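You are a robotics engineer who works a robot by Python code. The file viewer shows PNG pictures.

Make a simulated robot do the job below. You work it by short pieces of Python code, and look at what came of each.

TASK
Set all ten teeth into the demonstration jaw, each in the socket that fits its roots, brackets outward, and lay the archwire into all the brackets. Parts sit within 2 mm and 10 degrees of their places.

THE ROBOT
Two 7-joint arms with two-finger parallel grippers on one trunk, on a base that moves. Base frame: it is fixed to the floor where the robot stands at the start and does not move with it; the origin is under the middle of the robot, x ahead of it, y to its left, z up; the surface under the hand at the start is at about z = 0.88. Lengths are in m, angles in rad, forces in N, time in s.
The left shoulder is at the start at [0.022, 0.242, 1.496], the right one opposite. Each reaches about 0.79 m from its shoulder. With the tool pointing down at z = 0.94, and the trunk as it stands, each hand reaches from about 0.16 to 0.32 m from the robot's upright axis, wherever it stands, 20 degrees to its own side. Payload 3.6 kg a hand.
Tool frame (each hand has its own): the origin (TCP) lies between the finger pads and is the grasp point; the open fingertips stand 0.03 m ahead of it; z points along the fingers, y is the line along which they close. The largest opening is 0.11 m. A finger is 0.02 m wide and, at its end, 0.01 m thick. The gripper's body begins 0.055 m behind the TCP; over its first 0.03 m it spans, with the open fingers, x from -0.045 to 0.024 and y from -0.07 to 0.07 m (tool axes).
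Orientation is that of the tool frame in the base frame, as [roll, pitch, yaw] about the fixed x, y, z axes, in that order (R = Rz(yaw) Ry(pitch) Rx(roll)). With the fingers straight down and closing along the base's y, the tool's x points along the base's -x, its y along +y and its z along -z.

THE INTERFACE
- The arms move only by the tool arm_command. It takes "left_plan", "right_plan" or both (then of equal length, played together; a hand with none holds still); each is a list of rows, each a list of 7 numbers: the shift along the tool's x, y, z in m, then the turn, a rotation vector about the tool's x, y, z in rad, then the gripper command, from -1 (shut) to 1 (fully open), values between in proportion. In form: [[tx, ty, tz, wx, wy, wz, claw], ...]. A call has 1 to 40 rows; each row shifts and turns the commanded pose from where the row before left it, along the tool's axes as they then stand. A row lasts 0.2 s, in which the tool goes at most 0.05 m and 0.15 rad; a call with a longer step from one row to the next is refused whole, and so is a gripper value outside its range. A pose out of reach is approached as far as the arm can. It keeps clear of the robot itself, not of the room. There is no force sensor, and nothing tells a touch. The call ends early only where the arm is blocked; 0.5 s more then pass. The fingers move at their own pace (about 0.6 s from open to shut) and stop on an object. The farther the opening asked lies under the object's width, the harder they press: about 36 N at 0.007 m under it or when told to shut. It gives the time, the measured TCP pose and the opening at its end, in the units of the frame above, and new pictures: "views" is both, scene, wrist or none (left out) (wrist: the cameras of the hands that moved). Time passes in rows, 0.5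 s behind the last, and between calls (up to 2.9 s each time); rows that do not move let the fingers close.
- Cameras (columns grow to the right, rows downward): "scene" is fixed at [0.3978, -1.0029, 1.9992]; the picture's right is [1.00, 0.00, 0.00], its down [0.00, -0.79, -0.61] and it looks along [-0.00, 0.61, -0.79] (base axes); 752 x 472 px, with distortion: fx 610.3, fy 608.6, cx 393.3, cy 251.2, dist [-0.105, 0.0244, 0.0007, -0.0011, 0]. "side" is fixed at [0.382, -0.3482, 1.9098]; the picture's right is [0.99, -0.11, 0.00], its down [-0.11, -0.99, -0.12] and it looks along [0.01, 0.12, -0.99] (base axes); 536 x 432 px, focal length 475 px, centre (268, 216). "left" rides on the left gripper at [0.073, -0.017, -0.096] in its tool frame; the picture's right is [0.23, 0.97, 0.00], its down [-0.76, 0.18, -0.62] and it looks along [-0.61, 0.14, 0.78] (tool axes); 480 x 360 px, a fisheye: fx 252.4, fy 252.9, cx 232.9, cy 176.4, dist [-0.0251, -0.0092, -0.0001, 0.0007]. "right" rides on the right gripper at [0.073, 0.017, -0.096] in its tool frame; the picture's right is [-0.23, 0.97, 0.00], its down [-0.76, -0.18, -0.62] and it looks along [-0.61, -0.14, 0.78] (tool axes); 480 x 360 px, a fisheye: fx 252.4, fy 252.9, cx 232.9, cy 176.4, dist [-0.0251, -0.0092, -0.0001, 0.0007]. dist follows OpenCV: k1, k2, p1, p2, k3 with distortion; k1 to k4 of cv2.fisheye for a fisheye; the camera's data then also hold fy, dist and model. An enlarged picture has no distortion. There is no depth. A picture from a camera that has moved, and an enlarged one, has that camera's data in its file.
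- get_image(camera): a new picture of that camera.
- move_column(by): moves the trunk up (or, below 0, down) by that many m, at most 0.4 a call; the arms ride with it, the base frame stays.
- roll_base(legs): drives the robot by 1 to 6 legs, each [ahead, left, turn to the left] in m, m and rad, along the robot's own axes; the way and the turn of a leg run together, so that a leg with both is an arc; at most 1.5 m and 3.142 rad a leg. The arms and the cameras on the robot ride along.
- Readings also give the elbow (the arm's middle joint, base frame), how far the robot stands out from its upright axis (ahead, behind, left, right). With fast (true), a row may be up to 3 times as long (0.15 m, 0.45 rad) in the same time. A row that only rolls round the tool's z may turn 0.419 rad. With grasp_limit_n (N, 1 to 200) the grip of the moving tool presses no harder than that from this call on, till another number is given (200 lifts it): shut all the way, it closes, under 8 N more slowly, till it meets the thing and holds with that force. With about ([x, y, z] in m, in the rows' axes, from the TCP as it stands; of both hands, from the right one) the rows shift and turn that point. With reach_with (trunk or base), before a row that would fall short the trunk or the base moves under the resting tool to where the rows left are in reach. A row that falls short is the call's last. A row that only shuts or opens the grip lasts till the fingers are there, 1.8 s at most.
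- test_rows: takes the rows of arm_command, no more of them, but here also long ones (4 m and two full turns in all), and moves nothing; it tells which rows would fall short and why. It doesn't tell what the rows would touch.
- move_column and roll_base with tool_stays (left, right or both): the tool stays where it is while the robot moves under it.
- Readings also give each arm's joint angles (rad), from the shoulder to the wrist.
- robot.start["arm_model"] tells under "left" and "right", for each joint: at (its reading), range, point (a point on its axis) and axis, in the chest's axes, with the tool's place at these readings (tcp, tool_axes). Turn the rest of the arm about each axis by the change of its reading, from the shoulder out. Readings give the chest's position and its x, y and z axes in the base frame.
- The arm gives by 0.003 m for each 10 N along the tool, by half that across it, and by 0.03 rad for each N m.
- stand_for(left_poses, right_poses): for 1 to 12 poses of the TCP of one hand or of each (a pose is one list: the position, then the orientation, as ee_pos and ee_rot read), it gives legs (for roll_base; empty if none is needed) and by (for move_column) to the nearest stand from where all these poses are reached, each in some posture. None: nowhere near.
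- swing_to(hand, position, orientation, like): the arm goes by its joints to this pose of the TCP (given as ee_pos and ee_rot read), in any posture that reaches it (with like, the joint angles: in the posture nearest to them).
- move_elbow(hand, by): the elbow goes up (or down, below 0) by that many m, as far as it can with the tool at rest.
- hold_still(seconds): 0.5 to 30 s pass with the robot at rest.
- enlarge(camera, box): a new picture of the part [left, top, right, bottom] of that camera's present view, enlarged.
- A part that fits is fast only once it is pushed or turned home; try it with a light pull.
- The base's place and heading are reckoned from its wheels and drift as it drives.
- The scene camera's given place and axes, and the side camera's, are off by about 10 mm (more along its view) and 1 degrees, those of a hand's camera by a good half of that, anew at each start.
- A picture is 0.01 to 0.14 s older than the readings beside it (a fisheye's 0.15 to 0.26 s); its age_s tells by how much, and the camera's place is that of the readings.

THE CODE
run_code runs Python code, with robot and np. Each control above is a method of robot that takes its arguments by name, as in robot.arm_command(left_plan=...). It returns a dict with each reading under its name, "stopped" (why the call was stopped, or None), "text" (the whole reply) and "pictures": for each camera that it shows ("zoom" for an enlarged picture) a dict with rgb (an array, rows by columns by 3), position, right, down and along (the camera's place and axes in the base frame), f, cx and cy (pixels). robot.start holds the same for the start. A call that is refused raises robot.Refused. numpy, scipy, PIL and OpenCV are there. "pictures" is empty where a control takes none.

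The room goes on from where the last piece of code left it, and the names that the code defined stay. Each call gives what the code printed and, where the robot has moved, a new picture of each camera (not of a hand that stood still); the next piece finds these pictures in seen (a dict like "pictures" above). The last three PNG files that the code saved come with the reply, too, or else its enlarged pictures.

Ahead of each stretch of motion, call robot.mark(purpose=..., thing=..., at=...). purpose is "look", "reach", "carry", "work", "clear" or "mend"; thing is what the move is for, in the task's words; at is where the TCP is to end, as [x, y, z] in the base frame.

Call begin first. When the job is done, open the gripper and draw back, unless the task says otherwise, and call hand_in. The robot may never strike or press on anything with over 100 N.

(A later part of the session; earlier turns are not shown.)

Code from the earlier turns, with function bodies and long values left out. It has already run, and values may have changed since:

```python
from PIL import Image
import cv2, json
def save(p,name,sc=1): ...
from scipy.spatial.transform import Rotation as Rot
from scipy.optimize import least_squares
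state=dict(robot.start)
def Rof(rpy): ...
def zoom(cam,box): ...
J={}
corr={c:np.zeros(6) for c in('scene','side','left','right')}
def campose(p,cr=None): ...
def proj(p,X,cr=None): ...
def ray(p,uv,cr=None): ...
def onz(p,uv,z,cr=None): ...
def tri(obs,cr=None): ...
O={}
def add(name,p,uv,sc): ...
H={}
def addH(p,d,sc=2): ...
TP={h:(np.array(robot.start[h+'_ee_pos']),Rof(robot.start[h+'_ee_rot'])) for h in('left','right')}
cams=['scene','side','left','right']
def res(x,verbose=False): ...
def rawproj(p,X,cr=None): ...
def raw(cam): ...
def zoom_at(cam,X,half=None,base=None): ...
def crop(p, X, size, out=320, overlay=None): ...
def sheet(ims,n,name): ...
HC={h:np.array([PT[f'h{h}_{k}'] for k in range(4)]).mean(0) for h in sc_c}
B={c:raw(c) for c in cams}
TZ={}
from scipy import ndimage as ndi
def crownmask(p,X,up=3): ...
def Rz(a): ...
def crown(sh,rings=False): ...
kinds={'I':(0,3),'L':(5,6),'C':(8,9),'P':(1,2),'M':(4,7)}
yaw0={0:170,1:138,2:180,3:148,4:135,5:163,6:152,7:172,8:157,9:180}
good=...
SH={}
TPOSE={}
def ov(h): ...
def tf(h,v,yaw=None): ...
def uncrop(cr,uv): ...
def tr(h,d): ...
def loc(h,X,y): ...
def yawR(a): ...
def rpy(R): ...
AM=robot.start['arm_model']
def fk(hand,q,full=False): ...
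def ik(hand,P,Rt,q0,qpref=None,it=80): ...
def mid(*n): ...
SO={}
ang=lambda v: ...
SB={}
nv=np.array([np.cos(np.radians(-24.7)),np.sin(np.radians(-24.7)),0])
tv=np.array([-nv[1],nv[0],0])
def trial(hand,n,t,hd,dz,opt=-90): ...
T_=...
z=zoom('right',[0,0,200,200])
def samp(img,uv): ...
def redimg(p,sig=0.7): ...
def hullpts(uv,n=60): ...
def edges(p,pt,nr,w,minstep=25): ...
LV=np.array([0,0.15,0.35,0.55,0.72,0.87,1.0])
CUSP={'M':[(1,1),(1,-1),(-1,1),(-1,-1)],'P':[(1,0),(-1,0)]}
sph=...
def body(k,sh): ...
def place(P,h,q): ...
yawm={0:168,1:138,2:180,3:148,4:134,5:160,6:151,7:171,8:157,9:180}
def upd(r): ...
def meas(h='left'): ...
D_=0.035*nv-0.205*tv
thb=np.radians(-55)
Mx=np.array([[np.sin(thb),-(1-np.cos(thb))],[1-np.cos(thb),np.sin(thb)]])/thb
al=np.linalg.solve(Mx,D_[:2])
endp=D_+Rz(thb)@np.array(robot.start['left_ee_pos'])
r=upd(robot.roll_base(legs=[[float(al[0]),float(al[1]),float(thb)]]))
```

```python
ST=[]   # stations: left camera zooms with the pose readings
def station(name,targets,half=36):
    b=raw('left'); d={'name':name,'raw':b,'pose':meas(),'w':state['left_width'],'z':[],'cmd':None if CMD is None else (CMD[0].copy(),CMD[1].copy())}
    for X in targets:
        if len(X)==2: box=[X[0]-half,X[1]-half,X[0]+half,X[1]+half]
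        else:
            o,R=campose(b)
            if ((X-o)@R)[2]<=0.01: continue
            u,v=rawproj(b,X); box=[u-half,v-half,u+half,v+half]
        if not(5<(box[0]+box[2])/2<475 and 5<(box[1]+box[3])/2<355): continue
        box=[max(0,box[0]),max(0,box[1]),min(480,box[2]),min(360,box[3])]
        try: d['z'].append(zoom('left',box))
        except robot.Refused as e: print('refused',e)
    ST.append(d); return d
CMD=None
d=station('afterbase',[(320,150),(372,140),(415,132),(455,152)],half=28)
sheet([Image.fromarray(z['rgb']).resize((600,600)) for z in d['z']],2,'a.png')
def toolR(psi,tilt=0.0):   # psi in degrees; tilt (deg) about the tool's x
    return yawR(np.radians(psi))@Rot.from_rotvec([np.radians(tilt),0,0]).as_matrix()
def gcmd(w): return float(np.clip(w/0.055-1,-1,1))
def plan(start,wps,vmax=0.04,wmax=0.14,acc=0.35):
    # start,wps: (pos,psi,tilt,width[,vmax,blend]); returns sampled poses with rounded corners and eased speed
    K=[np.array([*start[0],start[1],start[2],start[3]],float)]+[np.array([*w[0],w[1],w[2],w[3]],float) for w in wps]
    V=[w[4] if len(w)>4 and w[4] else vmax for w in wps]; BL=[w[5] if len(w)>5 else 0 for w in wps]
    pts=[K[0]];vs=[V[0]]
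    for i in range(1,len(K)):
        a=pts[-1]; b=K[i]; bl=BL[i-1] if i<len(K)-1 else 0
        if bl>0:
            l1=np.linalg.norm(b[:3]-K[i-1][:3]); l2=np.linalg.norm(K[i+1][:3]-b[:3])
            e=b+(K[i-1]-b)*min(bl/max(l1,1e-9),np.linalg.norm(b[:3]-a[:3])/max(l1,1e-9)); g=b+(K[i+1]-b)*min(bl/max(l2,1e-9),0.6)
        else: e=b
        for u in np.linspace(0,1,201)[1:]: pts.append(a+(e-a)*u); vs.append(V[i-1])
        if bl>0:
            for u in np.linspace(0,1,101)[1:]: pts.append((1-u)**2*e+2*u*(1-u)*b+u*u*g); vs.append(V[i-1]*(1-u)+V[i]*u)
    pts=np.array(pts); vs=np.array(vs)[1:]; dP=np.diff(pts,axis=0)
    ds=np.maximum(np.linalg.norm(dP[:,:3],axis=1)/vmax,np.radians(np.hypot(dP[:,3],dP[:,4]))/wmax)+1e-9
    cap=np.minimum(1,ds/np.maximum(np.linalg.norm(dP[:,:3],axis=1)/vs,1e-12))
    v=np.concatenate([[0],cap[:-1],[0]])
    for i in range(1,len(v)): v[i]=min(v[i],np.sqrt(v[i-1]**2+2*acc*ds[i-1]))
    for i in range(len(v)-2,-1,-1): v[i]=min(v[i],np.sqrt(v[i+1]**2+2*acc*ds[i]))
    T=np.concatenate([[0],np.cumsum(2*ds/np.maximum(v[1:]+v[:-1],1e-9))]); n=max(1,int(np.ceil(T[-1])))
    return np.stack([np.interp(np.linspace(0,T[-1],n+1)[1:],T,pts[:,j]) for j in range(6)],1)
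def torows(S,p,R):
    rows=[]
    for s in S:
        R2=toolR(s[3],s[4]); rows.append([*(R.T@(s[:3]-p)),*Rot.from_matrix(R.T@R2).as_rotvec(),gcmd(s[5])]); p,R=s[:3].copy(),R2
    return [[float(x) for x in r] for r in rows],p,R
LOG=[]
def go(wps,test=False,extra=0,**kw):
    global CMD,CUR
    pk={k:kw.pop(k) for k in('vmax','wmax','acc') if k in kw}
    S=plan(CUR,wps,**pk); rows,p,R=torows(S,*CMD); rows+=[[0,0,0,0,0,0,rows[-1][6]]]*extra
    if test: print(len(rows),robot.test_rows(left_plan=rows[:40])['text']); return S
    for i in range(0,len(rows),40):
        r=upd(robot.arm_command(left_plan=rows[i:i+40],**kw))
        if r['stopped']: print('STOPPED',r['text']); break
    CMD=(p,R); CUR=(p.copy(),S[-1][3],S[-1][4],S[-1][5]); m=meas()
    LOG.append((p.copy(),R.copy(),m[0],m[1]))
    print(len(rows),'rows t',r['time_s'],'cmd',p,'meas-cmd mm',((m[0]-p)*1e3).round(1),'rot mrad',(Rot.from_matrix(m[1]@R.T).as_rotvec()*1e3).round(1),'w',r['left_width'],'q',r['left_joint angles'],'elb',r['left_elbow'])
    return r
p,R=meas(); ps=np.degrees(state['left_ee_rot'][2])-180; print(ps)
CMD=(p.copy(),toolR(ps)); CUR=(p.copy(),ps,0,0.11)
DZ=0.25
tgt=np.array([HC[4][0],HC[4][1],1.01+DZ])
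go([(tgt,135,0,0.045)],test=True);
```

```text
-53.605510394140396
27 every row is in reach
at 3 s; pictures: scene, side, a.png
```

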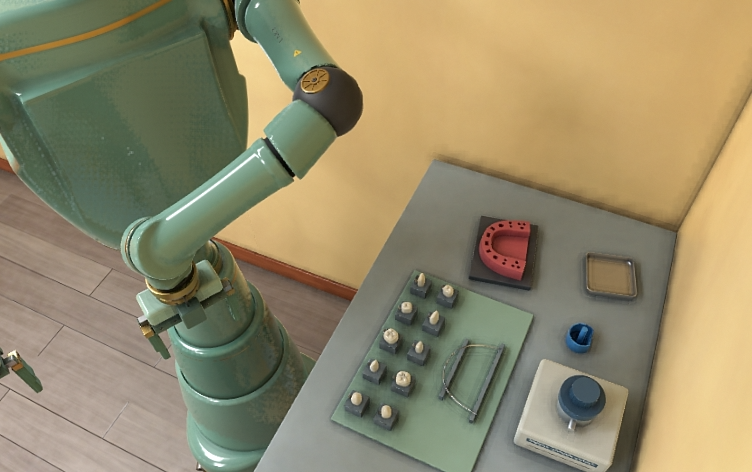

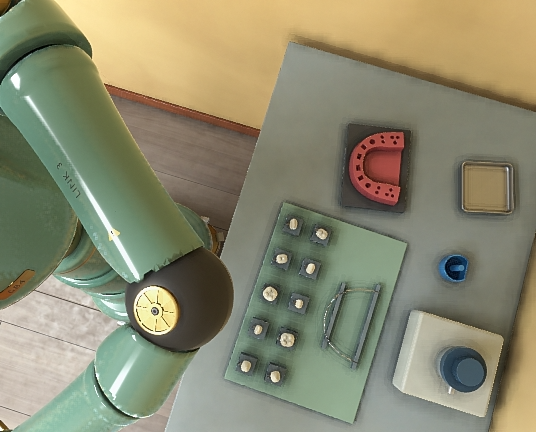

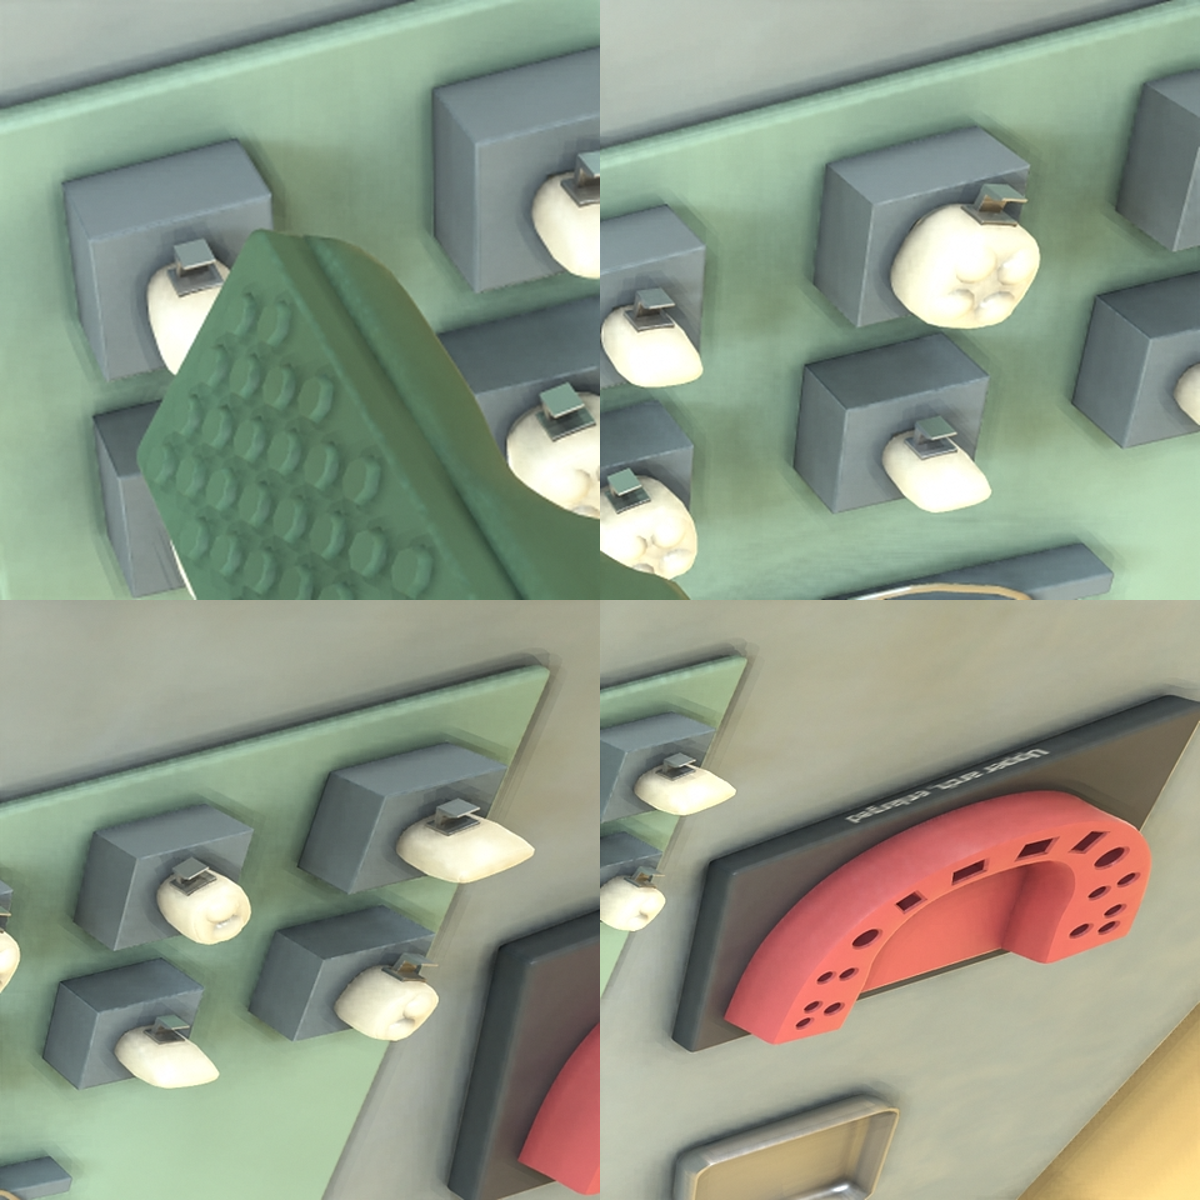

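```python
robot.mark(purpose='reach',thing='first molar tooth',at=[float(HC[4][0]),float(HC[4][1]),1.01])
go([(tgt,135,0,0.045)])
d=station('high',[HC[h] for h in range(10)]+[SO['I+'],SO['P-'],SO['P+']],half=30)
print(len(d['z']))
save(d['raw'],'a.png',2)
```

```text
27 rows t 8.9 cmd [ 0.3868 -0.3745  1.26  ] meas-cmd mm [ 0.2 -2.3 -0.6] rot mrad [0.3 2.5 3.4] w 0.0454 q [1.452, 0.955, -1.559, 1.972, -2.248, 1.833, 0.595] elb [0.4662, -0.099, 1.472]
13
at 9 s; pictures: scene, left, side, a.png
```

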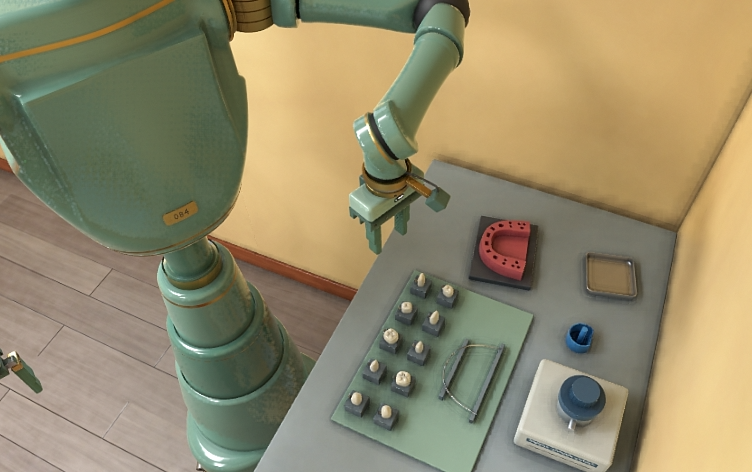

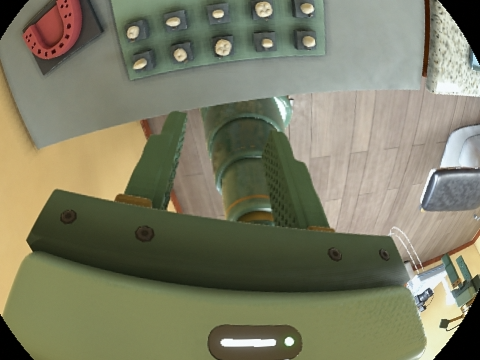

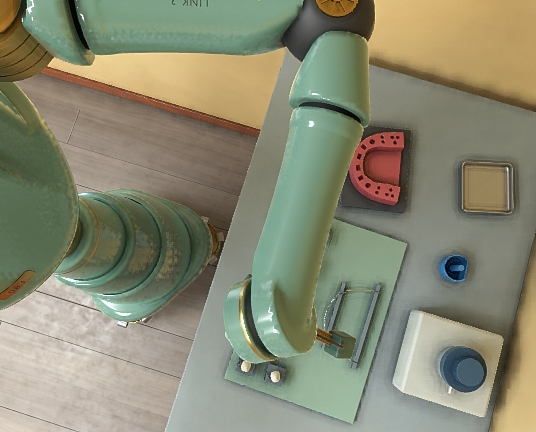

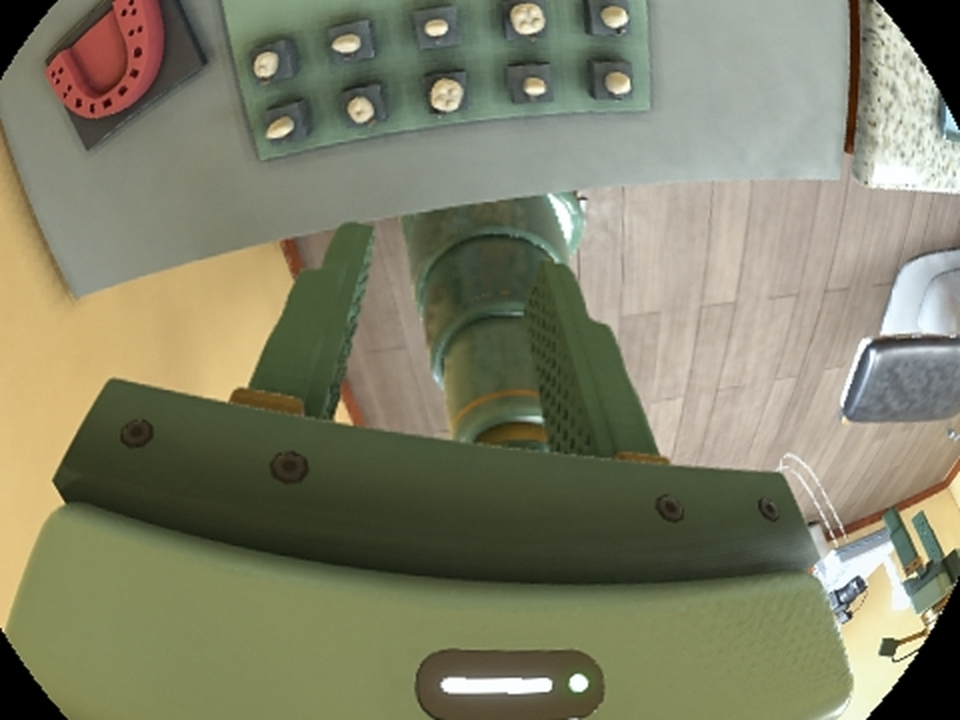

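```python
d['scene']=zoom_at('scene',meas()[0]+[0,0,0.02],base=B['scene'])
ch0=np.array(state['chest position'])
r=upd(robot.move_column(by=-DZ)); print(r['text'])
CMD=(CMD[0]-[0,0,DZ],CMD[1]); CUR=(CMD[0].copy(),)+CUR[1:]
d=station('hoverT4',[HC[h] for h in (4,2,6,5,0,8,3,7)],half=40)
d['scene']=zoom_at('scene',meas()[0]+[0,0,-0.03],base=B['scene'])
save(d['raw'],'a.png',2); save(d['z'][0],'b.png',2); save(d['scene'],'c.png',1.5)
```

```text
time_s: 12.6
left_ee_pos: [0.3861, -0.3753, 1.0109]
left_ee_rot: [3.14, 0.0, -0.783]
left_width: 0.0454
left_joint angles: [1.419, 1.014, -1.417, 2.112, -2.34, 1.929, 0.613]
left_elbow: [0.4888, -0.1034, 1.2021]
right_ee_pos: [-0.1749, -0.659, 0.9663]
right_ee_rot: [-3.141, 0.0, 2.207]
right_width: 0.1098
right_joint angles: [-0.452, 2.285, -0.185, 2.349, 1.653, -0.658, 1.14]
right_elbow: [-0.3312, -0.6355, 1.3991]
trunk travel left (down, up): [-0.36, 0.404]
robot x, y, heading: [-0.0518, -0.1995, -0.934]
stands out: [0.498, 0.307, 0.558, 0.559]
chest position: [-0.0302, -0.2304, 1.2468]
chest axes: [[0.5905, -0.8009, -0.0995], [0.8049, 0.5934, -0.0001], [0.0591, -0.0801, 0.995]]
at 13 s; pictures: scene, right, left, side, a.png, b.png, c.png
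```

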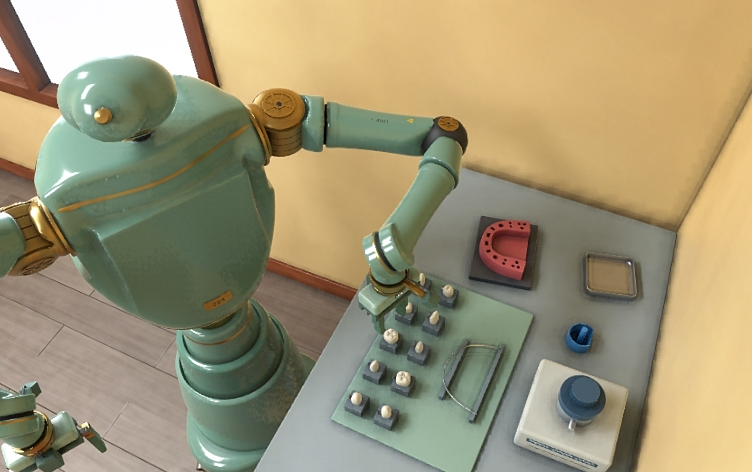

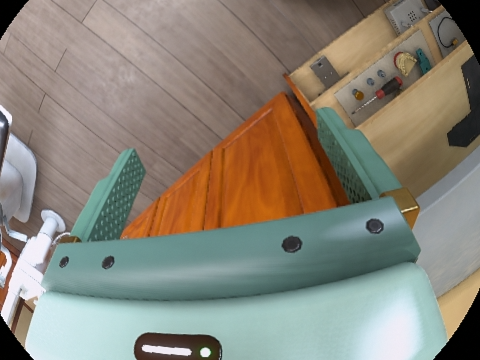

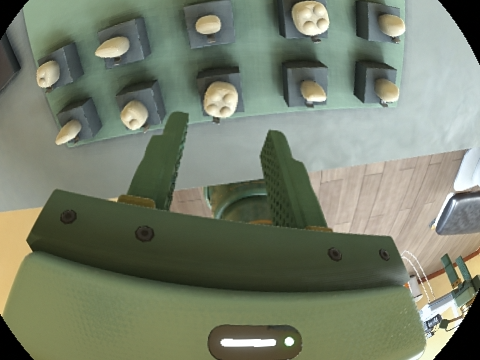

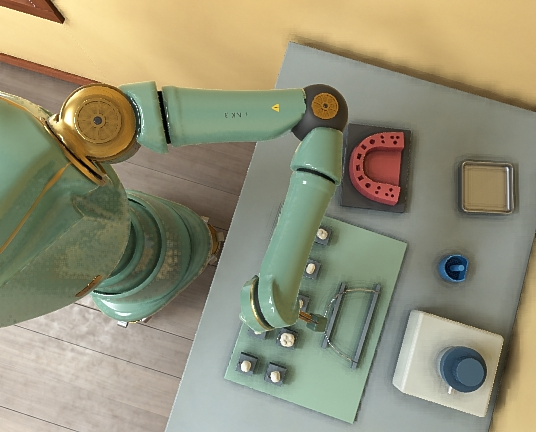

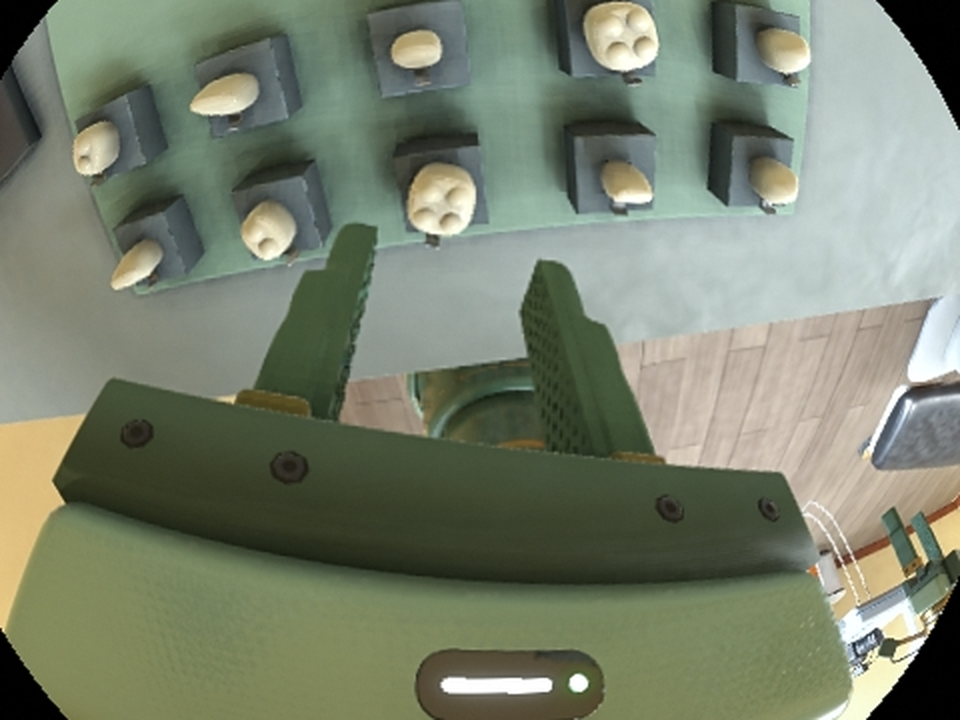

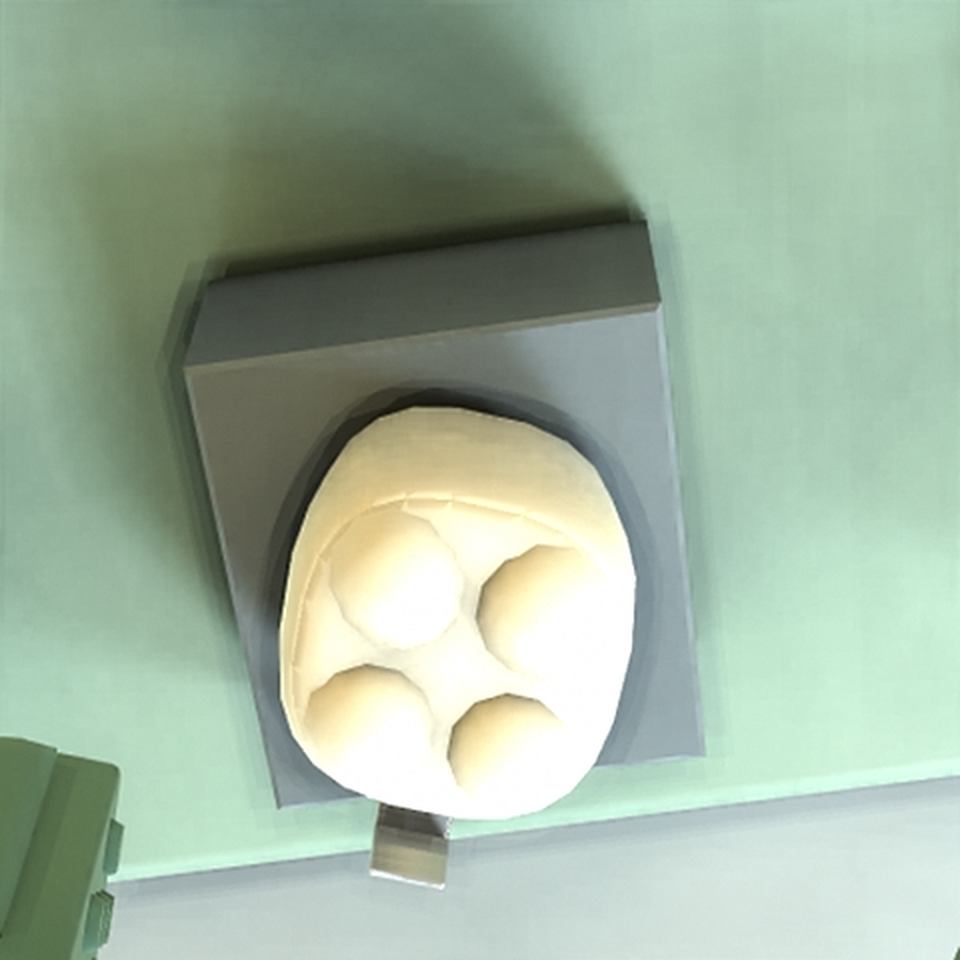

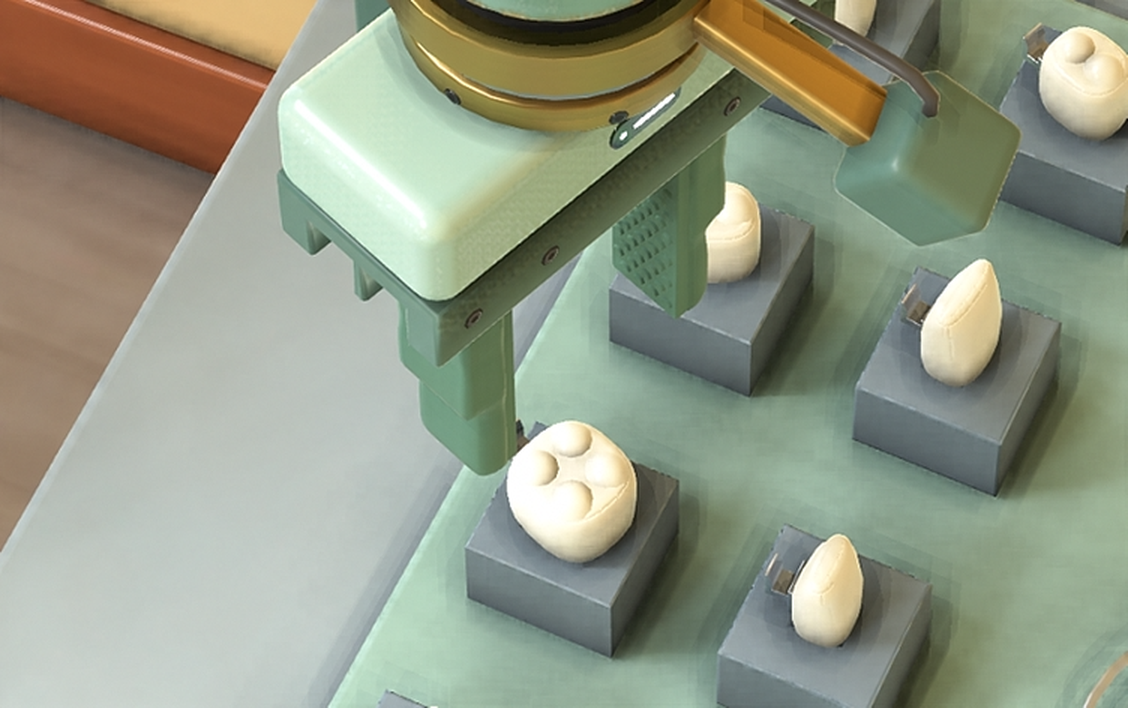

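```python
st0={'name':'start','raw':B['left'],'pose':TP['left'],'w':0.11,'z':[TZ[h,'left'] for h in (0,2,3,4,5,7,6)]+[J['left'],H['l1']],'cmd':None}
ST.insert(0,st0)
for d in ST:
    b=d['raw']; p,R=d['pose']; Rc=np.stack([b['right'],b['down'],b['along']],1)
    print(d['name'],((b['position']-p)@R*1e3).round(1),Rot.from_matrix(R.T@Rc).as_rotvec().round(4),[round(z['f']) for z in d['z']],[np.abs(z['position']-b['position']).max() for z in d['z']][:2],[np.abs(z['along']-b['along']).max() for z in d['z']])
d=ST[-1]
d['f']=[zoom('left',[145,100,205,160]),zoom('left',[245,118,305,178])]
sheet([Image.fromarray(z['rgb']).resize((800,800),Image.LANCZOS) for z in d['f']],2,'a.png')
def holder_edges(c,yaw,s,zt,hh):
    Q=np.array([[-1,1,0],[1,1,0],[1,-1,0],[-1,-1,0]])*s/2@Rz(yaw).T+[c[0],c[1],zt]
    return Q
ovs=[(np.vstack([Q,Q[:1]]),'red') for Q in [holder_edges(HC[h],np.radians(-24.7),0.036,HC[h][2],0) for h in range(10)]]
sheet([crop(ST[i]['z'][j],HC[h],0.08,400,ovs) for i,j,h in[(1,1,4),(2,4,4),(2,0,0),(2,8,8),(3,0,4),(3,1,2),(3,2,6),(3,3,5)]],4,'b.png')
```

```text
start [ 74.4 -16.6 -93.6] [-0.5676 -0.452   1.2856] [1087, 792, 813, 528, 566, 561, 287, 1089, 552] [np.float64(0.0), np.float64(0.0)] [np.float64(0.0), np.float64(0.0), np.float64(0.0), np.float64(0.0), np.float64(0.0), np.float64(0.0), np.float64(0.0), np.float64(0.0), np.float64(0.0)]
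afterbase [ 73.3 -18.6 -94.7] [-0.5667 -0.4514  1.2873] [1791, 1389, 979, 720] [np.float64(0.0), np.float64(0.0)] [np.float64(0.0), np.float64(0.0), np.float64(0.0), np.float64(0.0)]
high [ 70.  -17.1 -96.1] [-0.5686 -0.4487  1.2878] [1284, 1031, 1360, 1362, 1428, 1626, 1334, 1592, 1188, 1352, 615, 665, 300] [np.float64(0.0), np.float64(0.0)] [np.float64(0.0), np.float64(0.0), np.float64(0.0), np.float64(0.0), np.float64(0.0), np.float64(0.0), np.float64(0.0), np.float64(0.0), np.float64(0.0), np.float64(0.0), np.float64(0.0), np.float64(0.0), np.float64(0.0)]
hoverT4 [ 71.7 -16.7 -96.1] [-0.5685 -0.4496  1.2875] [1288, 1125, 1115, 1207, 784, 731, 760, 1004] [np.float64(0.0), np.float64(0.0)] [np.float64(0.0), np.float64(0.0), np.float64(0.0), np.float64(0.0), np.float64(0.0), np.float64(0.0), np.float64(0.0), np.float64(0.0)]
at 13 s; pictures: a.png, b.png
```

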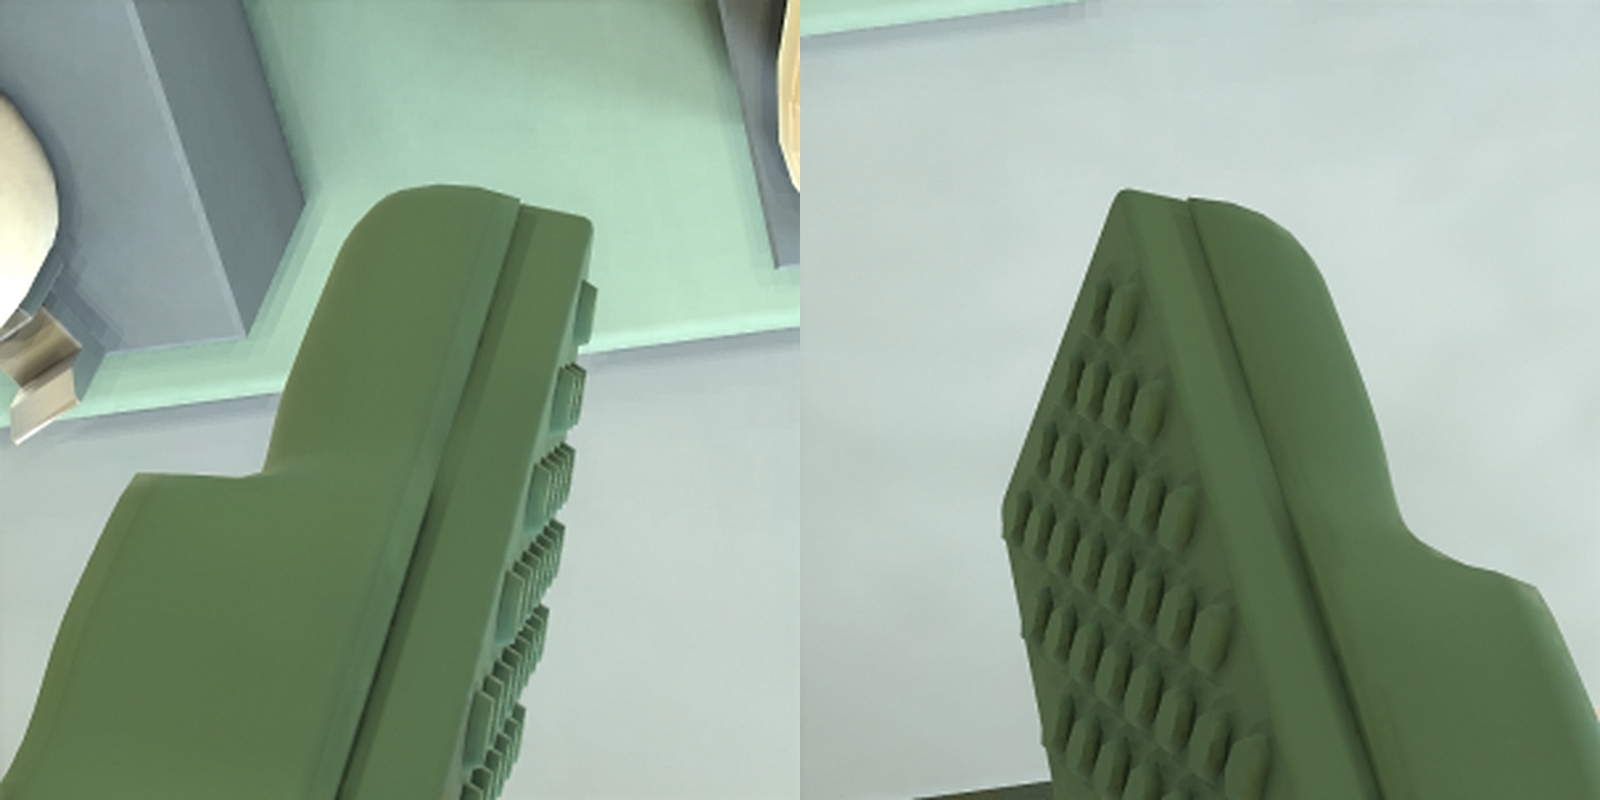

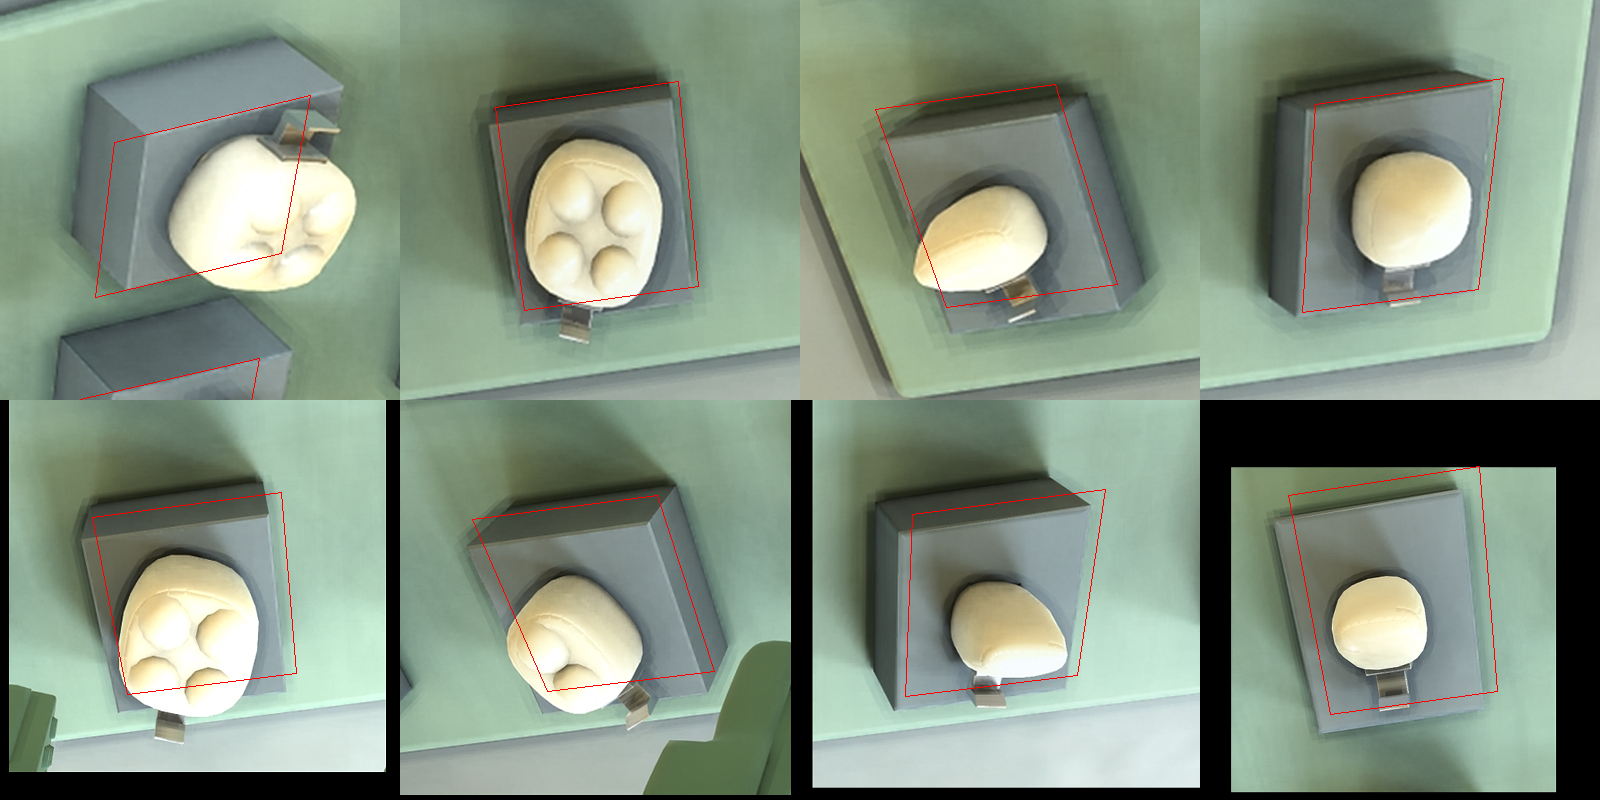

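```python
def rv(v):
    t=np.linalg.norm(v)
    if t<1e-12: return np.eye(3)
    k=v/t; K=np.array([[0,-k[2],k[1]],[k[2],0,-k[0]],[-k[1],k[0],0]]); return np.eye(3)+np.sin(t)*K+(1-np.cos(t))*K@K
def Rz(a): c,s=np.cos(a),np.sin(a); return np.array([[c,-s,0],[s,c,0],[0,0,1.]])
P={};PR={}
def par(n,v,sig,mean=None): P[n]=np.array(v,float); PR[n]=(np.array(v if mean is None else mean,float),np.broadcast_to(np.array(sig,float),P[n].shape).copy())
for c in('scene','side'): par(c,corr[c],[0.009]*3+[0.012]*3,np.zeros(6))
RC0=Rot.from_rotvec([-0.5678,-0.4504,1.287]).as_matrix()
par('hc',np.concatenate([np.array([0.0727,-0.017,-0.0957])+RC0@corr['left'][:3],corr['left'][3:]]),[0.005]*3+[0.012]*3,[0.0727,-0.017,-0.0957,0,0,0])
par('drift',[0,0,0],[0.01,0.01,0.02])
par('hold',[*HC[0][:2],np.radians(-24.9),0.0753,0.062,0.036,0.9086,0.023],[.02,.02,.05,.002,.002,.001,.01,.002])
par('fing',[0.0098,0.0005,0.0298],[0.0003,0.0005,0.0003])
par('screw',[0.024,0.033,0.058,-0.062],[0.002,0.01,0.01,0.01])
STN={}
def regst(d):
    STN[d['name']]=d; b=d['raw']; p,R=d['pose']
    pc=b['position']-R@np.array([0.0727,-0.017,-0.0957]); Rcam=np.stack([b['right'],b['down'],b['along']],1)@RC0.T
    dr=Rot.from_matrix(R.T@Rcam).as_rotvec()/2
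    par('st_'+d['name'],[*(0.6*p+0.4*pc),*dr],[0.0007]*3+[0.001]*3)
    for z in d['z']+d.get('f',[])+[b]: z['st']=d['name']
for d in ST: regst(d)
def toolpose(name,Q=None):
    Q=P if Q is None else Q
    s=Q['st_'+name]; p=s[:3]; R=STN[name]['pose'][1]@rv(s[3:])
    if name=='start':
        Rd=Rz(Q['drift'][2]); p=Rd@(p-[0.4,-0.3,0])+[0.4+Q['drift'][0],-0.3+Q['drift'][1],0]; R=Rd@R
    return p,R
def campose(p,Q=None):
    Q=P if Q is None else Q
    if p['cam']=='left':
        if 'st' in p: tp,tR=toolpose(p['st'],Q)
        else: tp,tR=meas()
        return tp+tR@Q['hc'][:3],tR@RC0@rv(Q['hc'][3:])
    if '_R' not in p:
        R=np.stack([p['right'],p['down'],p['along']],1); U,_,Vt=np.linalg.svd(R); p['_R']=U@Vt
    R=p['_R']; c=Q[p['cam']] if p['cam'] in Q else corr[p['cam']]
    return p['position']+R@c[:3],R@rv(c[3:])
def deps(p):
    if p['cam']=='left': return ['hc','st_'+p['st']]+(['drift'] if p['st']=='start' else [])
    return [p['cam']]
def hcen(h,Q=None):
    q=(P if Q is None else Q)['hold']; return np.array([q[0],q[1],q[6]])+Rz(q[2])@[(h%2)*q[4],-(h//2)*q[3],0]
CN=np.array([[-1,1,0],[1,1,0],[1,-1,0],[-1,-1,0]],float)
def hcorners(h,Q=None):
    q=(P if Q is None else Q)['hold']; return hcen(h,Q)+CN*q[5]/2@Rz(q[2]).T
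# jaw: local x = forward (out of the mouth), local y so that '+' side has sign -1
jc=(SO['I+']+SO['I-'])/2; jy=np.radians((SB['I+']+SB['I-']+SB['M+']+SB['M-'])/4)
par('jaw',[jc[0],jc[1],jy,0.9182],[.02,.02,.05,.01])
KS='ILCPM'; js=[]
for k in KS:
    a=(SO[k+'+']-jc)@Rz(jy); b=(SO[k+'-']-jc)@Rz(jy); js+=[(a[0]+b[0])/2,(b[1]-a[1])/2,np.radians(SB[k+'-']-SB[k+'+'])/2]
par('jsh',js,[1e-6,.003,.1]+[.003,.003,.1]+[.003,.003,1e-4]+[.003,.003,.1]*2)
par('jdim',[0.0046,0.0066,0.0055,0.0044,0.0059,0.0053,0.0041,0.0055,0.006,0.0041,0.0045],0.001)
def sock(s,Q=None):
    Q=P if Q is None else Q
    i=KS.index(s[0]); sg=-1 if s[1]=='+' else 1; j=Q['jaw']; u,v,b=Q['jsh'][3*i:3*i+3]
    return np.array([j[0],j[1],j[3]])+Rz(j[2])@[u,sg*v,0], j[2]+sg*b
A16=np.linspace(0,2*np.pi,16,endpoint=False); CIR=np.stack([np.cos(A16),np.sin(A16),0*A16],1)
def holes(k,Q=None):
    d=(P if Q is None else Q)['jdim']
    return {'C':[(0,0,d[4])],'P':[(d[5],0,d[6]),(-d[5],0,d[6])],'M':[(d[7],d[8],d[9]),(d[7],-d[8],d[9]),(-d[7],0,d[10])]}[k]
def sockpts(s,Q=None):
    # rim samples: points, tangents
    d=(P if Q is None else Q)['jdim']; c,b=sock(s,Q)
    if s[0] in'IL':
        a=d[0:2] if s[0]=='I' else d[2:4]; C=CN*[a[0],a[1],0]; u=np.array([.2,.4,.6,.8])
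        X=np.vstack([C[i]+u[:,None]*(C[(i+1)%4]-C[i]) for i in range(4)]); T=np.vstack([np.tile(C[(i+1)%4]-C[i],(4,1)) for i in range(4)])
    else:
        X=np.vstack([CIR*r+[x,y,0] for x,y,r in holes(s[0],Q)]); T=np.vstack([CIR[:,[1,0,2]]*[1,-1,0] for _ in holes(s[0],Q)])
    R=Rz(b); return c+X@R.T,(T/np.linalg.norm(T,axis=1,keepdims=True))@R.T
SOCKS=[k+s for k in KS for s in'+-']
def solve(blocks,free,iters=6,c=1.5,verbose=False,cov=False):
    idx={};n=0
    for k in free: idx[k]=slice(n,n+len(P[k])); n+=len(P[k])
    for it in range(iters):
        A=np.zeros((n,n)); g=np.zeros(n); allr=[]
        for f,ns in blocks:
            ns=[k for k in ns if k in idx]; r=f(P); allr.append(r)
            if not ns or not len(r): continue
            w=1/(1+(r/c)**2); Js=[];ii=[]
            for k in ns:
                for j in range(len(P[k])):
                    o=P[k][j]; P[k][j]=o+1e-6; Js.append((f(P)-r)/1e-6); P[k][j]=o; ii.append(idx[k].start+j)
            Jm=np.array(Js); A[np.ix_(ii,ii)]+=(Jm*w)@Jm.T; g[ii]+=(Jm*w)@r
        for k in free:
            m,s=PR[k]; i=np.arange(idx[k].start,idx[k].stop); A[i,i]+=1/s**2; g[i]+=(P[k]-m)/s**2
        dx=-np.linalg.solve(A,g)
        for k in free: P[k]=P[k]+dx[idx[k]]
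    allr=np.concatenate(allr)
    if verbose: print('n',len(allr),'med',np.median(np.abs(allr)).round(2),'p90',np.percentile(np.abs(allr),90).round(2))
    if cov:
        sd=np.sqrt(np.diag(np.linalg.inv(A))); return {k:sd[idx[k]] for k in free}
PB=[]
def ptblock(p,Xf,uv,ns,sig=1.0,rawp=False):
    uv=np.array(uv,float); pj=rawproj if rawp else proj
    return (lambda Q:(pj(p,Xf(Q),Q)-uv)/sig, deps(p)+ns)
MAN=[]
JN={'jC':('C',0),'jPb':('P',0),'jPl':('P',1),'jMl':('M',2)}
for n,obs in O.items():
    for p,uv in obs:
        if p['cam']=='right': continue
        if n[0]=='h': MAN.append(ptblock(p,lambda Q,h=int(n[1]),k=int(n[3]):hcorners(h,Q)[k],uv,['hold']))
        elif n[:-1] in JN:
            k,i=JN[n[:-1]]
            def Xf(Q,s=k+n[-1],i=i): c,b=sock(s,Q); hh=holes(s[0],Q)[i]; return c+Rz(b)@[hh[0],hh[1],0]
            MAN.append(ptblock(p,Xf,uv,['jaw','jsh','jdim']))
_cp=campose
def oldun(p,X,uv):
    R=np.stack([p['right'],p['down'],p['along']],1); c=corr['left']; o=p['position']+R@c[:3]; R=R@rv(c[3:]); Y=(X-o)@R
    cc=np.array([p['cx'],p['cy']])+p['f']*Y[:2]/Y[2]; h=0.04*p['f']/Y[2]; return cc-h+(np.array(uv,float)%400)*(2*h/400)
for i,j,h,dd in[(1,1,4,{3:(145,133),0:(342,89),2:(126,290)}),(2,4,4,{1:(488,126),2:(671,98),3:(692,301),0:(518,324)}),(2,0,0,{1:(879,141),2:(1060,113),3:(1121,309),0:(951,333)}),(2,8,8,{1:(1306,109),2:(1496,82),3:(1472,293),0:(1296,318)}),
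  (3,0,4,{1:(81,540),2:(269,513),3:(286,692),0:(118,712)}),(3,1,2,{1:(467,548),2:(648,524),3:(701,693),0:(541,713)}),(3,2,6,{1:(899,533),2:(1090,505),3:(1066,689),0:(895,710)}),(3,3,5,{1:(1273,519),2:(1463,490),3:(1483,711),0:(1318,734)})]:
    p=ST[i]['z'][j]
    for k,uv in dd.items(): MAN.append(ptblock(p,lambda Q,h=h,k=k:hcorners(h,Q)[k],oldun(p,HC[h],uv),['hold'],1.5))
def toolpt(name,vf): return lambda Q:(lambda pr:pr[0]+pr[1]@np.array(vf(Q)))(toolpose(name,Q))
def fingb(p,name,sx,sy,uv,sig):
    w=STN[name]['w']; f,ns=ptblock(p,toolpt(name,lambda Q:(sx*Q['fing'][0],sy*(w/2+Q['fing'][1]),Q['fing'][2])),uv,['fing'],sig)
    return f,list(set(ns+['st_'+name]+(['drift'] if name=='start' else [])))
d=ST[3]
PB+=[fingb(d['f'][0],'hoverT4',1,-1,np.array((594,220))*.6,2),fingb(d['f'][1],'hoverT4',1,1,np.array((324,187))*.6,2),fingb(d['f'][1],'hoverT4',-1,1,np.array((202,510))*.6,2),
 fingb(H['l1'],'start',1,-1,np.array((921,657))/2,1.5),fingb(H['l1'],'start',-1,-1,np.array((927,790))/2,1.5),fingb(ST[1]['z'][0],'afterbase',1,1,np.array((258,228))*.8,2),fingb(ST[1]['z'][0],'afterbase',-1,1,np.array((135,460))*.8,2),
 fingb(d['scene'],'hoverT4',1,-1,np.array((673,320))/1.5,1.5),fingb(d['scene'],'hoverT4',-1,-1,np.array((612,270))/1.5,1.5)]
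def screwb(p,name,i,uv,sig,rawp=False):
    f,ns=ptblock(p,toolpt(name,lambda Q:(Q['screw'][0],[-Q['screw'][2],-Q['screw'][1],Q['screw'][1],Q['screw'][2]][i],Q['screw'][3])),uv,['screw'],sig,rawp)
    return f,list(set(ns+['st_'+name]))
for i,uv in enumerate([(136,432),(289,467),(670,507),(768,509)]): PB.append(screwb(d['raw'],'hoverT4',i,np.array(uv)/2,0.7,True))
for i,uv in [(3,(474,319)),(2,(550,255)),(0,(731,106))]: PB.append(screwb(d['scene'],'hoverT4',i,np.array(uv)/1.5,1))
solve(MAN+PB,list(P),iters=12,c=4,verbose=True)
for k in P: print(k,P[k],(P[k]-PR[k][0]) if k[:3]=='st_' else '')
print([f(P).round(1) for f,_ in PB])
```

```text
n 312 med 0.4 p90 1.34
scene [ 0.012   0.0029  0.0181  0.0128 -0.0155 -0.0072] 
side [ 0.0087 -0.0103  0.0096  0.0051 -0.0076 -0.0132] 
hc [ 0.0718 -0.0163 -0.0994 -0.0063  0.0208  0.0124] 
drift [0.0004 0.0048 0.0112] 
hold [ 0.4495 -0.2344 -0.4271  0.0751  0.0618  0.0357  0.91    0.023 ] 
fing [0.0097 0.0009 0.0298] 
screw [ 0.0234  0.0251  0.0458 -0.0643] 
st_start [ 0.3408 -0.0688  1.1952  0.0001 -0.0009 -0.0004] [ 0.      0.     -0.0003 -0.0006 -0.0003 -0.    ]
st_afterbase [ 0.095  -0.5162  1.1954  0.0009 -0.0001  0.0004] [-0.0002 -0.0003 -0.0002  0.0003 -0.0001  0.0001]
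st_high [ 0.3858 -0.3755  1.2603 -0.0007 -0.0001  0.0007] [-0.0005  0.0005  0.0008  0.0002 -0.0006  0.0006]
st_hoverT4 [ 0.3863 -0.3754  1.0109 -0.0011  0.0011 -0.0002] [ 0.0005 -0.0003 -0.0002 -0.0006  0.001  -0.0002]
jaw [ 0.6007 -0.116   2.9204  0.9202] 
jsh [ 0.      0.0125  0.1673 -0.0076  0.034   0.595  -0.0242  0.0474  1.0472 -0.046   0.0553  1.2886 -0.0722  0.0568  1.4469] 
jdim [0.0046 0.0066 0.0055 0.0044 0.0059 0.0053 0.0041 0.0055 0.006  0.0041 0.0045] 
[array([ 0. , -0.2]), array([-1. ,  0.2]), array([-0. ,  0.7]), array([ 0. , -0.1]), array([-0.6,  2.8]), array([-0.3,  0. ]), array([ 1. , -1.4]), array([1. , 1.7]), array([-0.1, -0.4]), array([0.6, 0.3]), array([ 0.1, -0.4]), array([-0.3,  0.9]), array([0.3, 0.1]), array([-0.1,  0.4]), array([0.3, 1.2]), array([ 48.6, -38.3])]
at 13 s; pictures: none, as the robot has not moved
```

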